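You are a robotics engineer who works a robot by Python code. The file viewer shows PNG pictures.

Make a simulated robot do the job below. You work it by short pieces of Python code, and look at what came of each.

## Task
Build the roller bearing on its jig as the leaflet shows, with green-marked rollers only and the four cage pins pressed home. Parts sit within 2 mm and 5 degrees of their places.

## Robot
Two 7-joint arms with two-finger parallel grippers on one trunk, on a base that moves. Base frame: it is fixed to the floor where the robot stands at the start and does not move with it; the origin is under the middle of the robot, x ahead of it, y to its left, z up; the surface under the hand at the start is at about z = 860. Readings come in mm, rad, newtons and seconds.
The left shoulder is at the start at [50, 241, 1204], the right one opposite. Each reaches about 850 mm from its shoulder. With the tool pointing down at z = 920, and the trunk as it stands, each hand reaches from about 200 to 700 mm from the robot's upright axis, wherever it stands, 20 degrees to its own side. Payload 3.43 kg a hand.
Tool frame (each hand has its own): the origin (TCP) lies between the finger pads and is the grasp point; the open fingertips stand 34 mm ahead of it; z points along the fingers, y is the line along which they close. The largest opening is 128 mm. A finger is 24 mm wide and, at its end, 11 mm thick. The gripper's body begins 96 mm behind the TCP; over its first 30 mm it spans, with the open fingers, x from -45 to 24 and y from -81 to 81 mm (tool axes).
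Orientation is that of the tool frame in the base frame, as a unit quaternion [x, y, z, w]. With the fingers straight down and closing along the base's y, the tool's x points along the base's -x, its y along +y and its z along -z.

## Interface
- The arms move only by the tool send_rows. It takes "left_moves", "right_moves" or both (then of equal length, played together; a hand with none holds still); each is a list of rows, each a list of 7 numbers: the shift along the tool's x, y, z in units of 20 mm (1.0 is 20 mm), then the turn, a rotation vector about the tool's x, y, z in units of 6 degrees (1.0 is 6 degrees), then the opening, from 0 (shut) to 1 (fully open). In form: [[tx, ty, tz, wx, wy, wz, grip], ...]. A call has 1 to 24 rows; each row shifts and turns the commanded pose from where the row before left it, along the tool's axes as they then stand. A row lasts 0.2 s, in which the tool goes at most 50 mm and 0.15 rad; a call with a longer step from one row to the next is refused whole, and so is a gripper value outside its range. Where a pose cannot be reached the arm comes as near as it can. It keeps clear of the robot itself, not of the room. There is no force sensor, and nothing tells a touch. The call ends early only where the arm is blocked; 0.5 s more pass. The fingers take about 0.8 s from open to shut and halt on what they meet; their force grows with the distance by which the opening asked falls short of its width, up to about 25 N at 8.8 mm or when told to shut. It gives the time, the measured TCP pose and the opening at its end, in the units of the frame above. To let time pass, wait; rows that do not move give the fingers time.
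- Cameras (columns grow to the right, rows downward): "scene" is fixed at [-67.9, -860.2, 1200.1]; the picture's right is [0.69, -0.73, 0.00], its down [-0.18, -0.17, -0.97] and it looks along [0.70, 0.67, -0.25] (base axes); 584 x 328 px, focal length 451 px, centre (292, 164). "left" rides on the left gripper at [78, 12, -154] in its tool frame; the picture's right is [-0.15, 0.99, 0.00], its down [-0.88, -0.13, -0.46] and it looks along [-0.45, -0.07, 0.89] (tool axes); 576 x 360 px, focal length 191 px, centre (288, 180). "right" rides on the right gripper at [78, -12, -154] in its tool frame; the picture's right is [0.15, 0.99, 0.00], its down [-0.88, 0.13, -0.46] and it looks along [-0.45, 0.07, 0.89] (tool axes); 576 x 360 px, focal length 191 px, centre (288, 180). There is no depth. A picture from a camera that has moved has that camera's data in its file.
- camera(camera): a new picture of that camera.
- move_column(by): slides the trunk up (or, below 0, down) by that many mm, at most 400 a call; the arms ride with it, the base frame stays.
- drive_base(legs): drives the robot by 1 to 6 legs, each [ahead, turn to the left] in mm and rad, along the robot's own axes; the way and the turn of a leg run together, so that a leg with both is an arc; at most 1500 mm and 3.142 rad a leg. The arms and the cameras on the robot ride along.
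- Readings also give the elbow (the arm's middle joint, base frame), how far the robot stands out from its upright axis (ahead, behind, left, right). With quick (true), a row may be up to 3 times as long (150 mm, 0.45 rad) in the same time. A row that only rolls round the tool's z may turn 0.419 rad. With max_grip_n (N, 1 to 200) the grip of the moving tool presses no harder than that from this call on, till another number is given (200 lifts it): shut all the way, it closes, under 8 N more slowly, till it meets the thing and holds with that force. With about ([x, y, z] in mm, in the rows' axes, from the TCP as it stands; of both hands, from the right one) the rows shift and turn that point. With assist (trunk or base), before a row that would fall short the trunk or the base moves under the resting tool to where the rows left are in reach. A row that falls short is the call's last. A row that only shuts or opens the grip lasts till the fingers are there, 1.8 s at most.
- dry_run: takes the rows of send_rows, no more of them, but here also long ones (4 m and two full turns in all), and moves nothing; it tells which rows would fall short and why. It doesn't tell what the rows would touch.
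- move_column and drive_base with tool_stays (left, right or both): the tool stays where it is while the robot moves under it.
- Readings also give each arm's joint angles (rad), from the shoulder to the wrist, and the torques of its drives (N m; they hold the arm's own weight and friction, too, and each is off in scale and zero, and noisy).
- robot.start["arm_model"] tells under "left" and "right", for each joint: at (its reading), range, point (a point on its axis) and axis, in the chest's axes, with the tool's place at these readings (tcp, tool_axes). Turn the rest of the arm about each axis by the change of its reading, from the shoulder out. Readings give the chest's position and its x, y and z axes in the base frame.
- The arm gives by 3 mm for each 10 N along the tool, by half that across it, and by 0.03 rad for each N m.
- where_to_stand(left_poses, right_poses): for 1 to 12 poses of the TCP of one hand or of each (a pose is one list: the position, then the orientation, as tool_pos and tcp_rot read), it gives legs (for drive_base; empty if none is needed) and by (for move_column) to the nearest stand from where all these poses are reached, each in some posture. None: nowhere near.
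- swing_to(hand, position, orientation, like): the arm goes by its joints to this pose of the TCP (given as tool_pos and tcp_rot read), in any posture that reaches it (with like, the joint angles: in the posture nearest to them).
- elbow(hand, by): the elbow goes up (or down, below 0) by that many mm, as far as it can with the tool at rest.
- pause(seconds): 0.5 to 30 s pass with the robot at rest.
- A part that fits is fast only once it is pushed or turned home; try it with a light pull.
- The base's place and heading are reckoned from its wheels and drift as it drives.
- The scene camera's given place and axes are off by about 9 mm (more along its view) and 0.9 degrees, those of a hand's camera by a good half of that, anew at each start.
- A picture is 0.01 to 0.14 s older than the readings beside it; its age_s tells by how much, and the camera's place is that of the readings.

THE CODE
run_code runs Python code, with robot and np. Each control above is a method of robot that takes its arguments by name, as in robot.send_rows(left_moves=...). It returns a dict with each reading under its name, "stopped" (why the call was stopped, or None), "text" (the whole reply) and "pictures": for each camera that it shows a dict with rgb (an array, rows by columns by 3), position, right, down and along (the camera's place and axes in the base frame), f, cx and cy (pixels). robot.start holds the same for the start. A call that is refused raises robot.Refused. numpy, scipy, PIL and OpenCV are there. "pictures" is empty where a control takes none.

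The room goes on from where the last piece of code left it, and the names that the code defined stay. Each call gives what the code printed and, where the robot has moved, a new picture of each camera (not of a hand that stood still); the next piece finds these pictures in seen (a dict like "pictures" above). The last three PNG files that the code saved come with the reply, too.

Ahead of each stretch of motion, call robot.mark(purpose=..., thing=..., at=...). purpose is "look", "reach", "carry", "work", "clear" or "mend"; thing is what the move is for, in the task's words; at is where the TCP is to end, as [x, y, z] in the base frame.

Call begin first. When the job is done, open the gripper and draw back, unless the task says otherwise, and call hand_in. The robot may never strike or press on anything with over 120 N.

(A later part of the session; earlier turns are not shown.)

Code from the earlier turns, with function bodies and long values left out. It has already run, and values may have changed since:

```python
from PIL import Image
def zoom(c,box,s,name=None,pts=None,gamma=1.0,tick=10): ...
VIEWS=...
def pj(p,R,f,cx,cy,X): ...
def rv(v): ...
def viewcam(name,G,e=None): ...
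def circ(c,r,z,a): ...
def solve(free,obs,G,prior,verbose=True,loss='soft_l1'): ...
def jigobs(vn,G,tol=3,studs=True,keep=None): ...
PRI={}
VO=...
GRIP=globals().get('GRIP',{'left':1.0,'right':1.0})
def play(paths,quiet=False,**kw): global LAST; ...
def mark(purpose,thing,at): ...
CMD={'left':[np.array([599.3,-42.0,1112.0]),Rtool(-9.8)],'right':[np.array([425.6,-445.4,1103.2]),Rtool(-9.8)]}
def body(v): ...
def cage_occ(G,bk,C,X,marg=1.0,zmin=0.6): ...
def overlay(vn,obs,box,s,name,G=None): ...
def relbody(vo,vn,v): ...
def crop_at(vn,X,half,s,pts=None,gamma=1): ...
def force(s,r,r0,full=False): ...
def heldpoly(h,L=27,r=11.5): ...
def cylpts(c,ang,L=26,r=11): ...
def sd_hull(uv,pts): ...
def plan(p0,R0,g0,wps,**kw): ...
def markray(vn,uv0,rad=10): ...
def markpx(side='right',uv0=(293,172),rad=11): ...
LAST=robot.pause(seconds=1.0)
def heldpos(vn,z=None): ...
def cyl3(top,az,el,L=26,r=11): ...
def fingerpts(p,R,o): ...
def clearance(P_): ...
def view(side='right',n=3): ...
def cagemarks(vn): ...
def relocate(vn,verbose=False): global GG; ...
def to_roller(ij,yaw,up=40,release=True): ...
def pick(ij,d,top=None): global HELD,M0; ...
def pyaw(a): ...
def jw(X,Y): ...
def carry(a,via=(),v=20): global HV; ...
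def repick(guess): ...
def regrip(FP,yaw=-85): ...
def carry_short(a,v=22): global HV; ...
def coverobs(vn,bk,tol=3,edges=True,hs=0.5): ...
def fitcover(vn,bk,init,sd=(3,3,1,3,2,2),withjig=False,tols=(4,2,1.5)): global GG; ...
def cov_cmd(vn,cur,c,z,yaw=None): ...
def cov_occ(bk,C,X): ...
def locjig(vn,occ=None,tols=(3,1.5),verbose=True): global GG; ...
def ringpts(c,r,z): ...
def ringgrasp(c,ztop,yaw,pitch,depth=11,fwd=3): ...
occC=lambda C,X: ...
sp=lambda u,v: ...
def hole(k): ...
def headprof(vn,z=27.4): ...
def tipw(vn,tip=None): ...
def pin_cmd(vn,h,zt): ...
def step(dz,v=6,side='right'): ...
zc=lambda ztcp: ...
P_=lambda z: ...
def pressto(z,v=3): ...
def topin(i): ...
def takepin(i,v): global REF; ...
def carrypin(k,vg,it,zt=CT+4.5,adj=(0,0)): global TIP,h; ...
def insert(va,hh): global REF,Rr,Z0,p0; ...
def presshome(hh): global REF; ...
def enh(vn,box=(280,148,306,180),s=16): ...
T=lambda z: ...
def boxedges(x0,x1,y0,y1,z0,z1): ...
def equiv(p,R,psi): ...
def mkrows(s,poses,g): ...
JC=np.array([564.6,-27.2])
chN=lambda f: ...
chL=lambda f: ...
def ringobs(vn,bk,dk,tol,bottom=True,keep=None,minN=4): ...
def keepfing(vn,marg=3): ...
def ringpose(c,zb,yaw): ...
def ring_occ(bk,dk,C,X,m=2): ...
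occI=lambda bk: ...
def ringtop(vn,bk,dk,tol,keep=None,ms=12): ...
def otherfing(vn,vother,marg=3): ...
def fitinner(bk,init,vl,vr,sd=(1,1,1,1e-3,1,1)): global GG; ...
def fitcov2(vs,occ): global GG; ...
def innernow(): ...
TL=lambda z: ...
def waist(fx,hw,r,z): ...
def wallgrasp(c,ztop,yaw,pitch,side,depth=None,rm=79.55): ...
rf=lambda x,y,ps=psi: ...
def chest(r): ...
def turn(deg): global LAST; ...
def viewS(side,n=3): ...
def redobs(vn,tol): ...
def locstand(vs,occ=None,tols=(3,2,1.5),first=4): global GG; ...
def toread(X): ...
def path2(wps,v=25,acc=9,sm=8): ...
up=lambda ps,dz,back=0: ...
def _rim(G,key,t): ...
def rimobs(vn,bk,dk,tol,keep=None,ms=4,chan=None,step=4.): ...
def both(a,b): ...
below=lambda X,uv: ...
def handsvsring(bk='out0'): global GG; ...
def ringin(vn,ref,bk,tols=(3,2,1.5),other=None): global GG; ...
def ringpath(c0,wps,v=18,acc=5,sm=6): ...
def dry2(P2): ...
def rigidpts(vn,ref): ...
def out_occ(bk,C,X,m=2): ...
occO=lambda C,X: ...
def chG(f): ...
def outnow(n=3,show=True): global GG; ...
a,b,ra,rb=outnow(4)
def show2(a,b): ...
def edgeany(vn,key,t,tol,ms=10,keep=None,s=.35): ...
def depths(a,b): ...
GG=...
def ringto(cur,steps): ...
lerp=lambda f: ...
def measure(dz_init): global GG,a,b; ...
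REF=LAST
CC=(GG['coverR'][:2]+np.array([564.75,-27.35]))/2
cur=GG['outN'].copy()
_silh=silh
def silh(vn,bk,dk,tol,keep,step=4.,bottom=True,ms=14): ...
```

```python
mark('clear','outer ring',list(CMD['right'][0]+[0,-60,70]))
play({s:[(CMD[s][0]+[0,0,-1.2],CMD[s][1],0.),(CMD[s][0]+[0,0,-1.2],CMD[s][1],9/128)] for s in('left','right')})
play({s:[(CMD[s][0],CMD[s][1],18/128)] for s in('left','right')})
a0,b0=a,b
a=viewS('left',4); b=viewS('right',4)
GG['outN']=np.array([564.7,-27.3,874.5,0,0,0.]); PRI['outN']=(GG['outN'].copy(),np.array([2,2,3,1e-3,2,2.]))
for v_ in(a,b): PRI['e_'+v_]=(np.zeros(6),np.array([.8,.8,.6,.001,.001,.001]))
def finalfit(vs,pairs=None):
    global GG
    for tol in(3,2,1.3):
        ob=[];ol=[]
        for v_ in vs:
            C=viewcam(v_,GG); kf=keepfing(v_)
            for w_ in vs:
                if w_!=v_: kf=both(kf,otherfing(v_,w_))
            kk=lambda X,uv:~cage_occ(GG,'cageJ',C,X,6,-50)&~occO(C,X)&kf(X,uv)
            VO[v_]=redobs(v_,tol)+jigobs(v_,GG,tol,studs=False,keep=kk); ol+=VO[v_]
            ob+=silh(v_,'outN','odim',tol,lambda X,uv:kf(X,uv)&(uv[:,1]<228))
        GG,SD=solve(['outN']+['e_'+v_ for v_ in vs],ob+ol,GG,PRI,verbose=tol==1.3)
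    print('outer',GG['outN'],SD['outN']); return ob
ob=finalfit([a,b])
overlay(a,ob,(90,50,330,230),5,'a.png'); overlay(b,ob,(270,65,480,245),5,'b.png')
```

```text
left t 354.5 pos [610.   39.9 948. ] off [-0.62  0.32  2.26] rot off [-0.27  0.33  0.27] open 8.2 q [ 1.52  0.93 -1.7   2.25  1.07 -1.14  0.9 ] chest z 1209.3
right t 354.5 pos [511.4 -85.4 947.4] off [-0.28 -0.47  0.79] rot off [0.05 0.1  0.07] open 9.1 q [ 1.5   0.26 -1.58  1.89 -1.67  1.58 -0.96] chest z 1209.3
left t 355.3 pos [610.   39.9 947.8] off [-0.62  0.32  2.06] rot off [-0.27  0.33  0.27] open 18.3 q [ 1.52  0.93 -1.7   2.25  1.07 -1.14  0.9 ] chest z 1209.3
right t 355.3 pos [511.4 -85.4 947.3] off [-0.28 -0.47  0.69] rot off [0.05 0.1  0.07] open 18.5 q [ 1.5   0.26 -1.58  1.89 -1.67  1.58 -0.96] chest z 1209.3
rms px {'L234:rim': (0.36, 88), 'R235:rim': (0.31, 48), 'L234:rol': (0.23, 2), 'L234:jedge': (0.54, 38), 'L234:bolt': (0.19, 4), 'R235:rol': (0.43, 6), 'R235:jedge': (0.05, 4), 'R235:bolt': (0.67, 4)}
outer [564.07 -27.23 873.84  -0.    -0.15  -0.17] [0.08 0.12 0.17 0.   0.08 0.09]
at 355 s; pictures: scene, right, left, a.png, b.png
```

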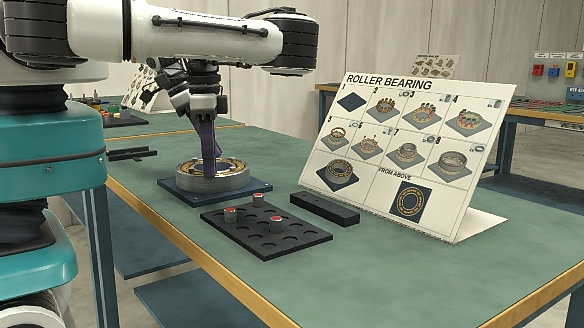

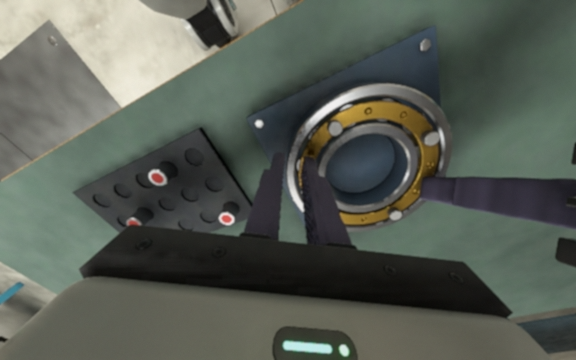

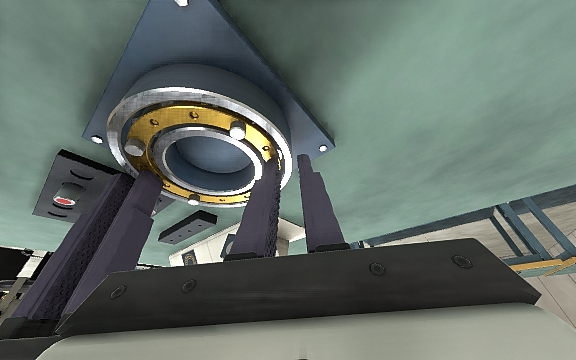

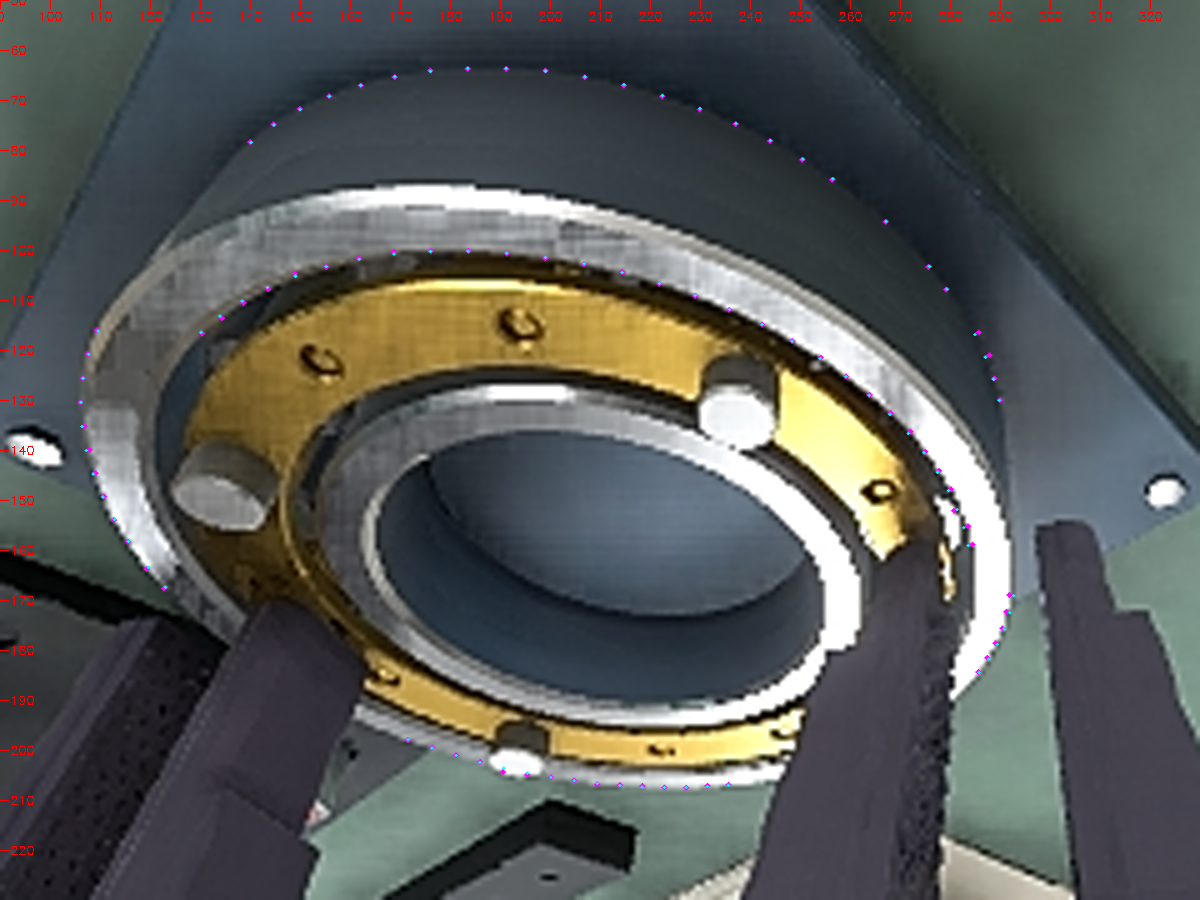

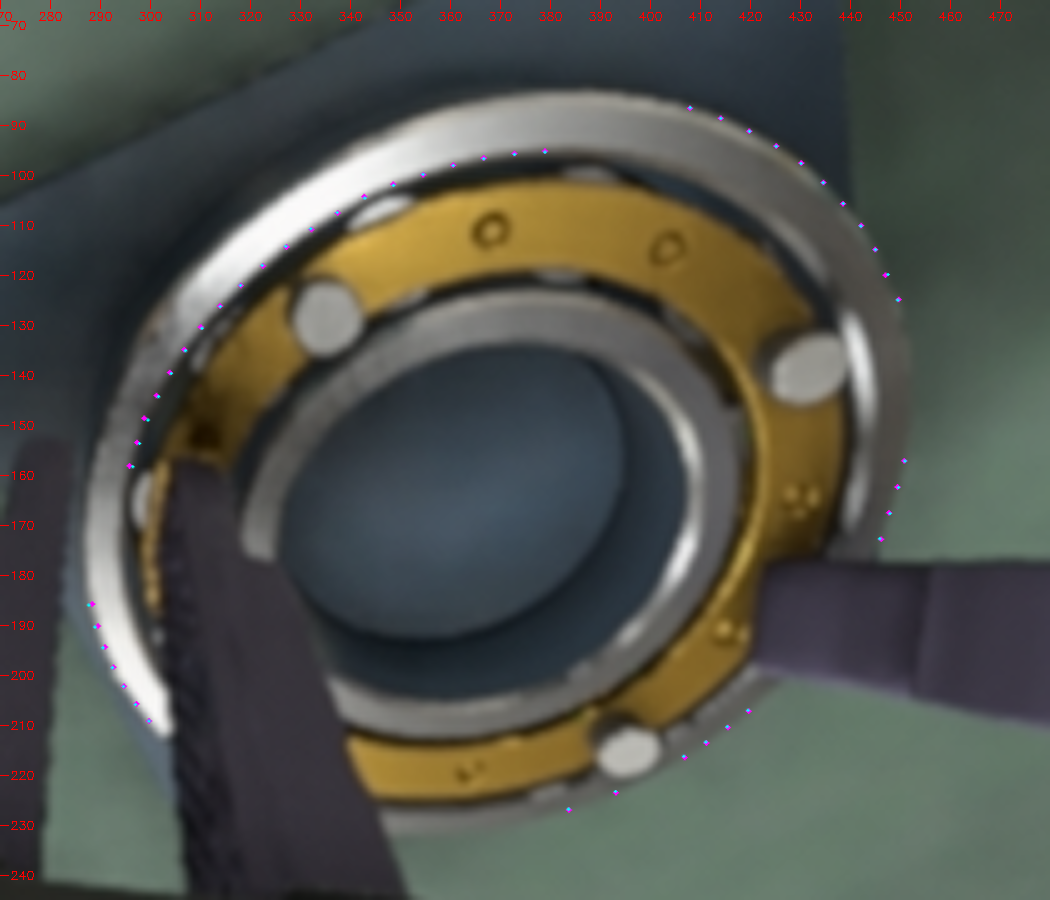

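```python
pl_,Rl_=CMD['left']; pr_,Rr2=CMD['right']
endL=(pl_+[5,95,85],Rl_); endR=(pr_+[5,-100,85],Rr2)
mark('clear','outer ring',list(endR[0]))
P2=path2([((pl_+[0,0,28],Rl_),(pr_+[0,0,28],Rr2)),(endL,endR)],v=26,acc=8,sm=3)
for s in P2:
    n=len(P2[s]); P2[s]=[(q[0],q[1],(18+(110*max(0,(i-2)/(n-3))))/128) for i,q in enumerate(P2[s])]
print(robot.dry_run(**{s+'_moves':[r[:6]+[float(q[2])] for r,q in zip(mkrows(s,[(q[0],q[1]) for q in P2[s]],0.),P2[s])] for s in P2})['text'])
play(P2)
a=viewS('left',5); b=viewS('right',5)
for v_ in(a,b): PRI['e_'+v_]=(np.zeros(6),np.array([.8,.8,.6,.001,.001,.001]))
ob=finalfit([a,b])
C=viewcam(a,GG); uv=np.asarray(pj(*C,np.r_[JC,900])).reshape(-1).astype(int)
zoom(VIEWS[a]['pic'],(max(uv[0]-100,0),max(uv[1]-80,0),uv[0]+100,uv[1]+80),6,'a.png',tick=20)
C=viewcam(b,GG); uv=np.asarray(pj(*C,np.r_[JC,900])).reshape(-1).astype(int)
zoom(VIEWS[b]['pic'],(uv[0]-100,max(uv[1]-80,0),min(uv[0]+100,576),uv[1]+80),6,'b.png',tick=20)
accF=np.mean([robot.camera(camera='scene')['pictures']['scene']['rgb'].astype(float) for i in range(5)],0).astype(np.uint8)
zoom(accF,(150,130,440,280),5,'c.png',tick=20)
```

```text
every row is in reach
left t 358.2 pos [ 615.8  134.4 1033.7] off [ 0.18 -0.18  2.96] rot off [-0.06 -0.14  0.23] open 127.9 q [ 1.67  1.28 -1.54  2.31  1.44 -1.23  0.53] chest z 1209.3
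right t 358.2 pos [ 516.9 -184.8 1032.4] off [0.22 0.13 0.79] rot off [ 0.01 -0.01  0.07] open 127.6 q [ 1.63  0.56 -1.44  2.   -1.49  1.72 -1.16] chest z 1209.3
rms px {'L236:rim': (0.39, 90), 'R237:rim': (0.29, 80), 'L236:rol': (0.14, 6), 'L236:jedge': (0.18, 67), 'L236:bolt': (0.13, 6), 'R237:rol': (0.15, 4), 'R237:jedge': (0.17, 12), 'R237:bolt': (0.19, 2)}
outer [563.91 -27.17 873.8   -0.     0.11  -0.25] [0.12 0.14 0.16 0.   0.1  0.12]
at 358 s; pictures: scene, right, left, a.png, b.png, c.png
```

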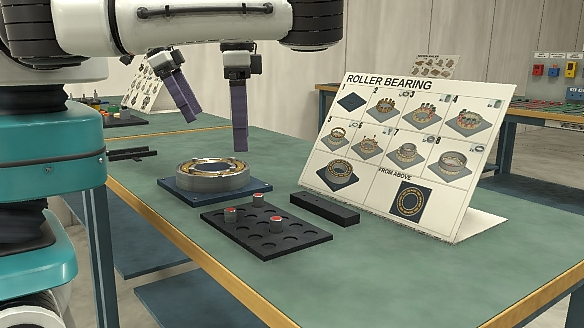

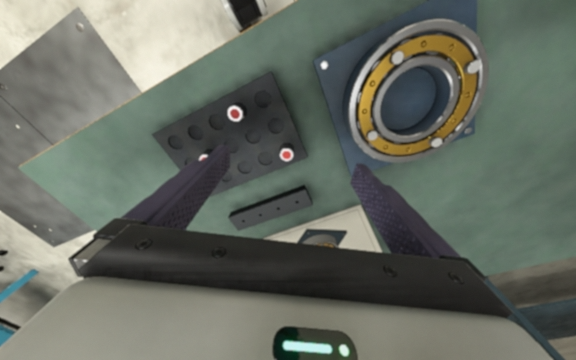

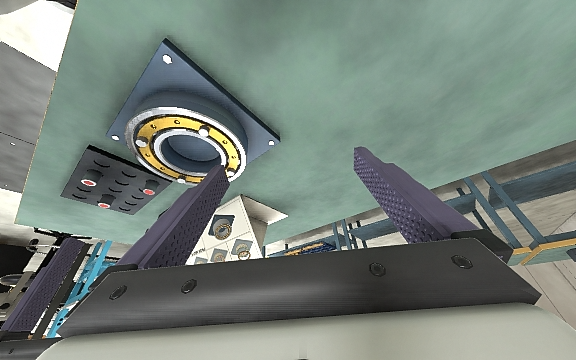

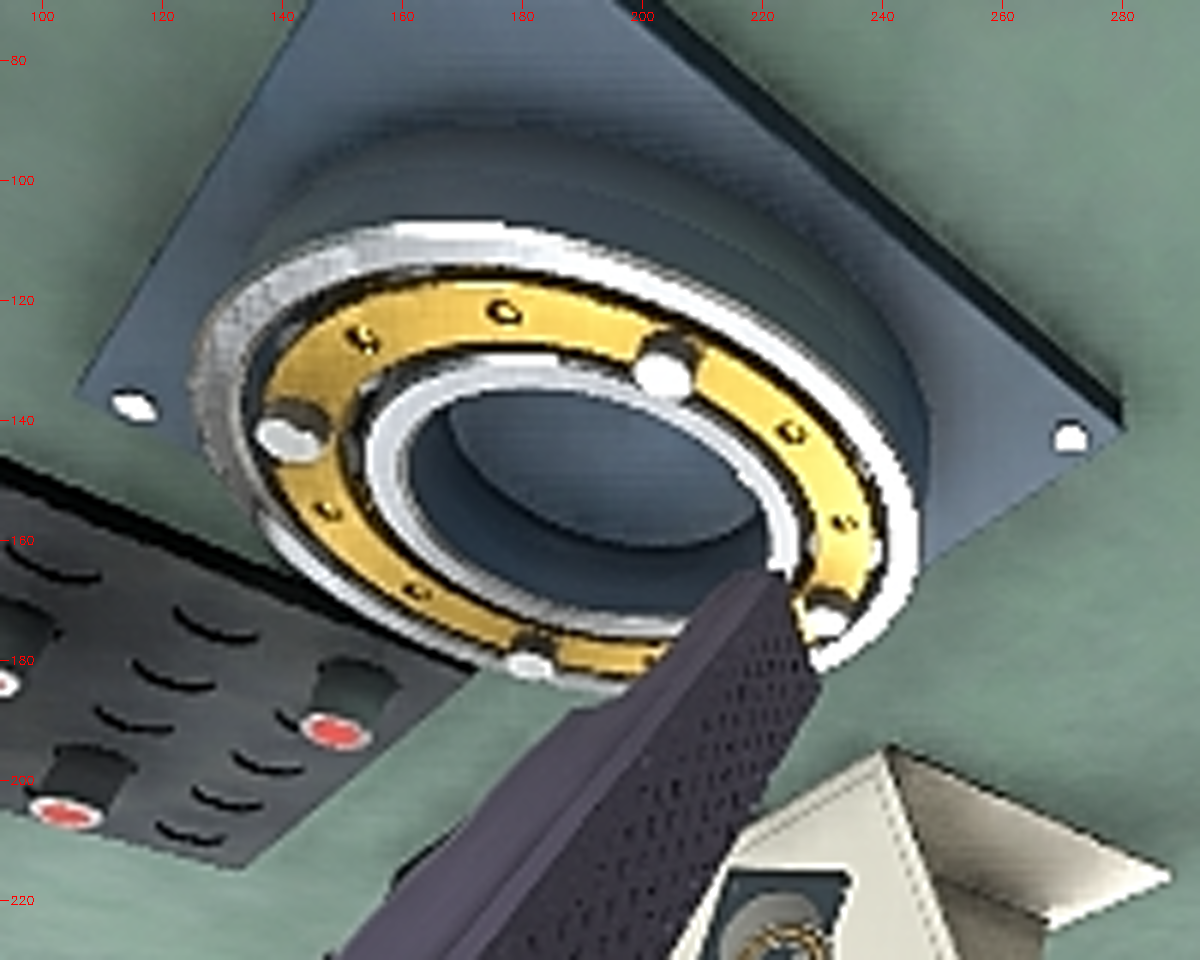

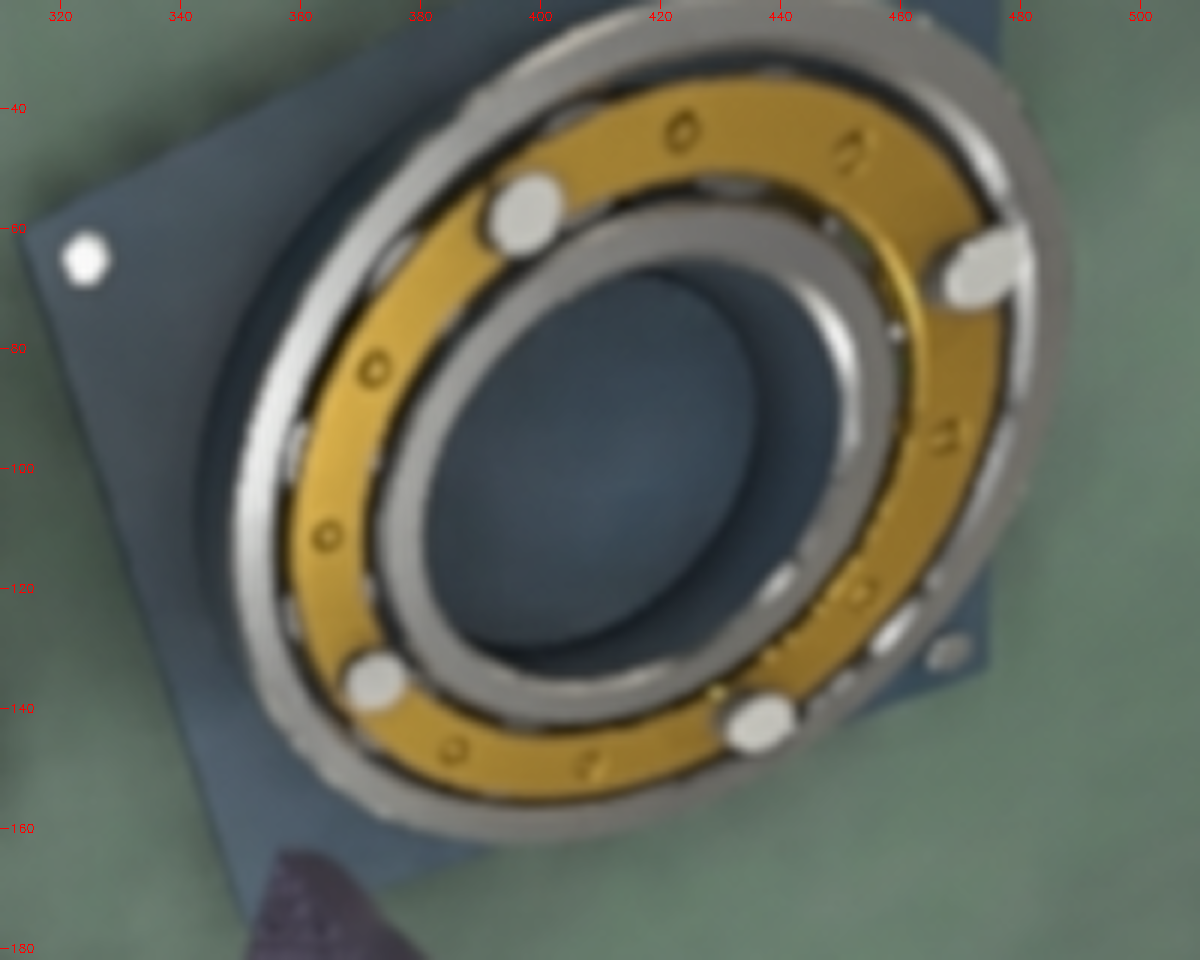

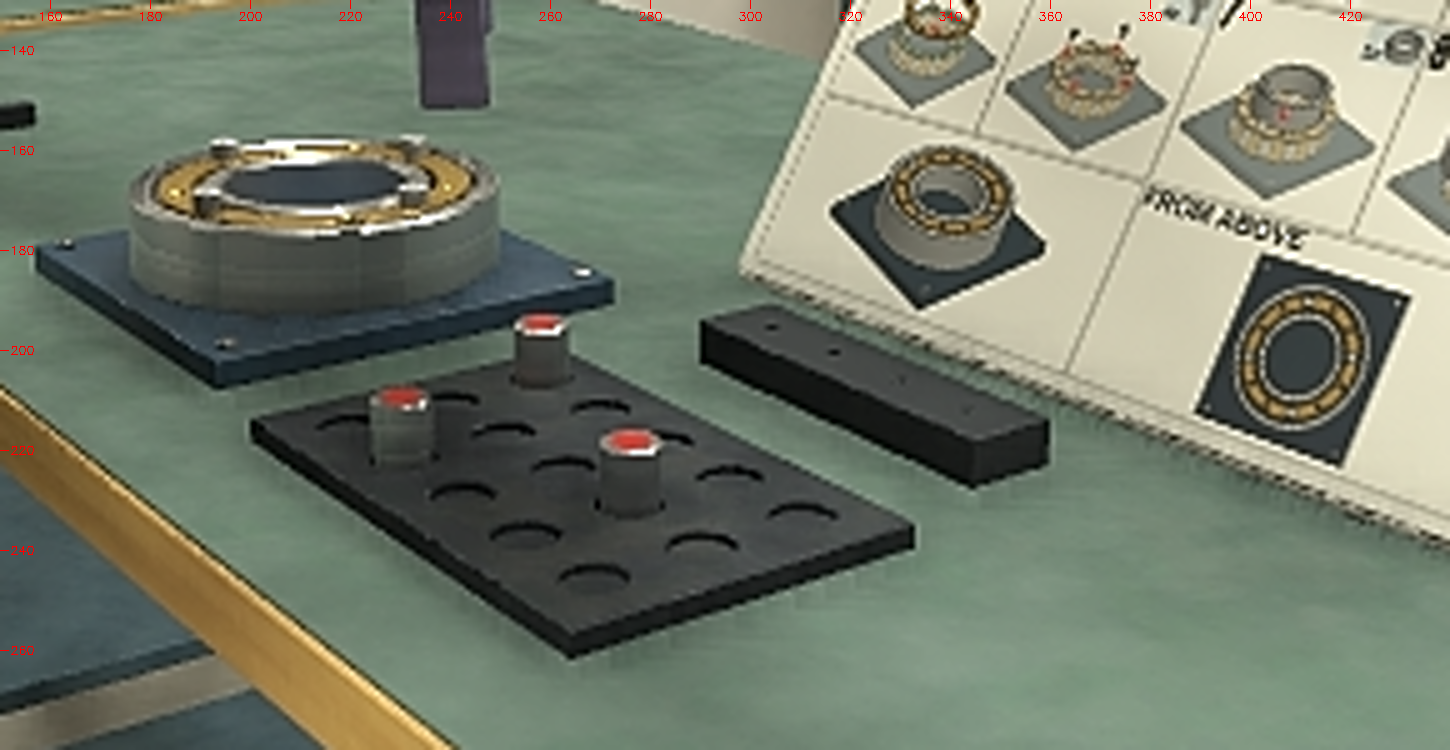

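```python
GG['innerN']=np.array([564.8,-27.2,874.5,0,0,0.]); PRI['innerN']=(GG['innerN'].copy(),np.array([2,2,3,1e-3,2,2.]))
for tol in(2,1.3):
    oi=[]
    for v_,w_ in((a,b),(b,a)):
        kf=both(keepfing(v_),otherfing(v_,w_)); oi+=silh(v_,'innerN','idim',tol,kf,bottom=False,step=6)
    GG,SD=solve(['innerN'],oi,GG,PRI,verbose=False)
print('jig',GG['jig'],'inner',GG['innerN'],'outer',GG['outN'])
oc=fitcov2([a,b],lambda C,X:np.zeros(len(X),bool))
GG['coverJ']=GG['coverR'].copy()
ims=[]
for v_ in(a,b):
    for k in range(4):
        X=np.r_[hole(k),921.5]; ims.append(crop_at(v_,X,12,12,pts=circ(hole(k),6,921.5,np.arange(0,360,30.))))
Image.fromarray(np.vstack([np.hstack(ims[:4]),np.hstack(ims[4:])])).save('a.png')
```

```text
jig [564.77 -27.22  -9.77  99.79 872.98] inner [565.21 -27.47 874.05   0.    -0.01  -1.2 ] outer [563.91 -27.17 873.8   -0.     0.11  -0.25]
rms px {'L236:vhole': (0.21, 10), 'L236:ring': (0.17, 45), 'R237:vhole': (0.19, 6), 'R237:ring': (0.33, 60)}
cover [564.23 -27.15 912.15   5.41  -0.01   0.12] [0.06 0.06 0.08 0.12 0.07 0.08]
at 358 s; pictures: a.png
```

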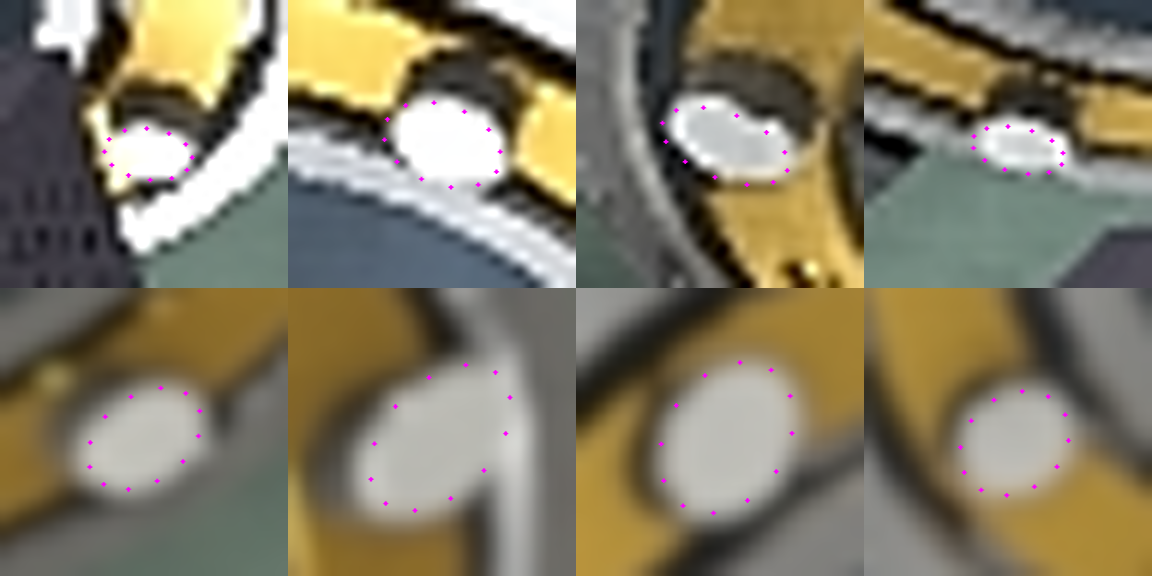

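Request:
hand_in()

```text
Handed in.
```

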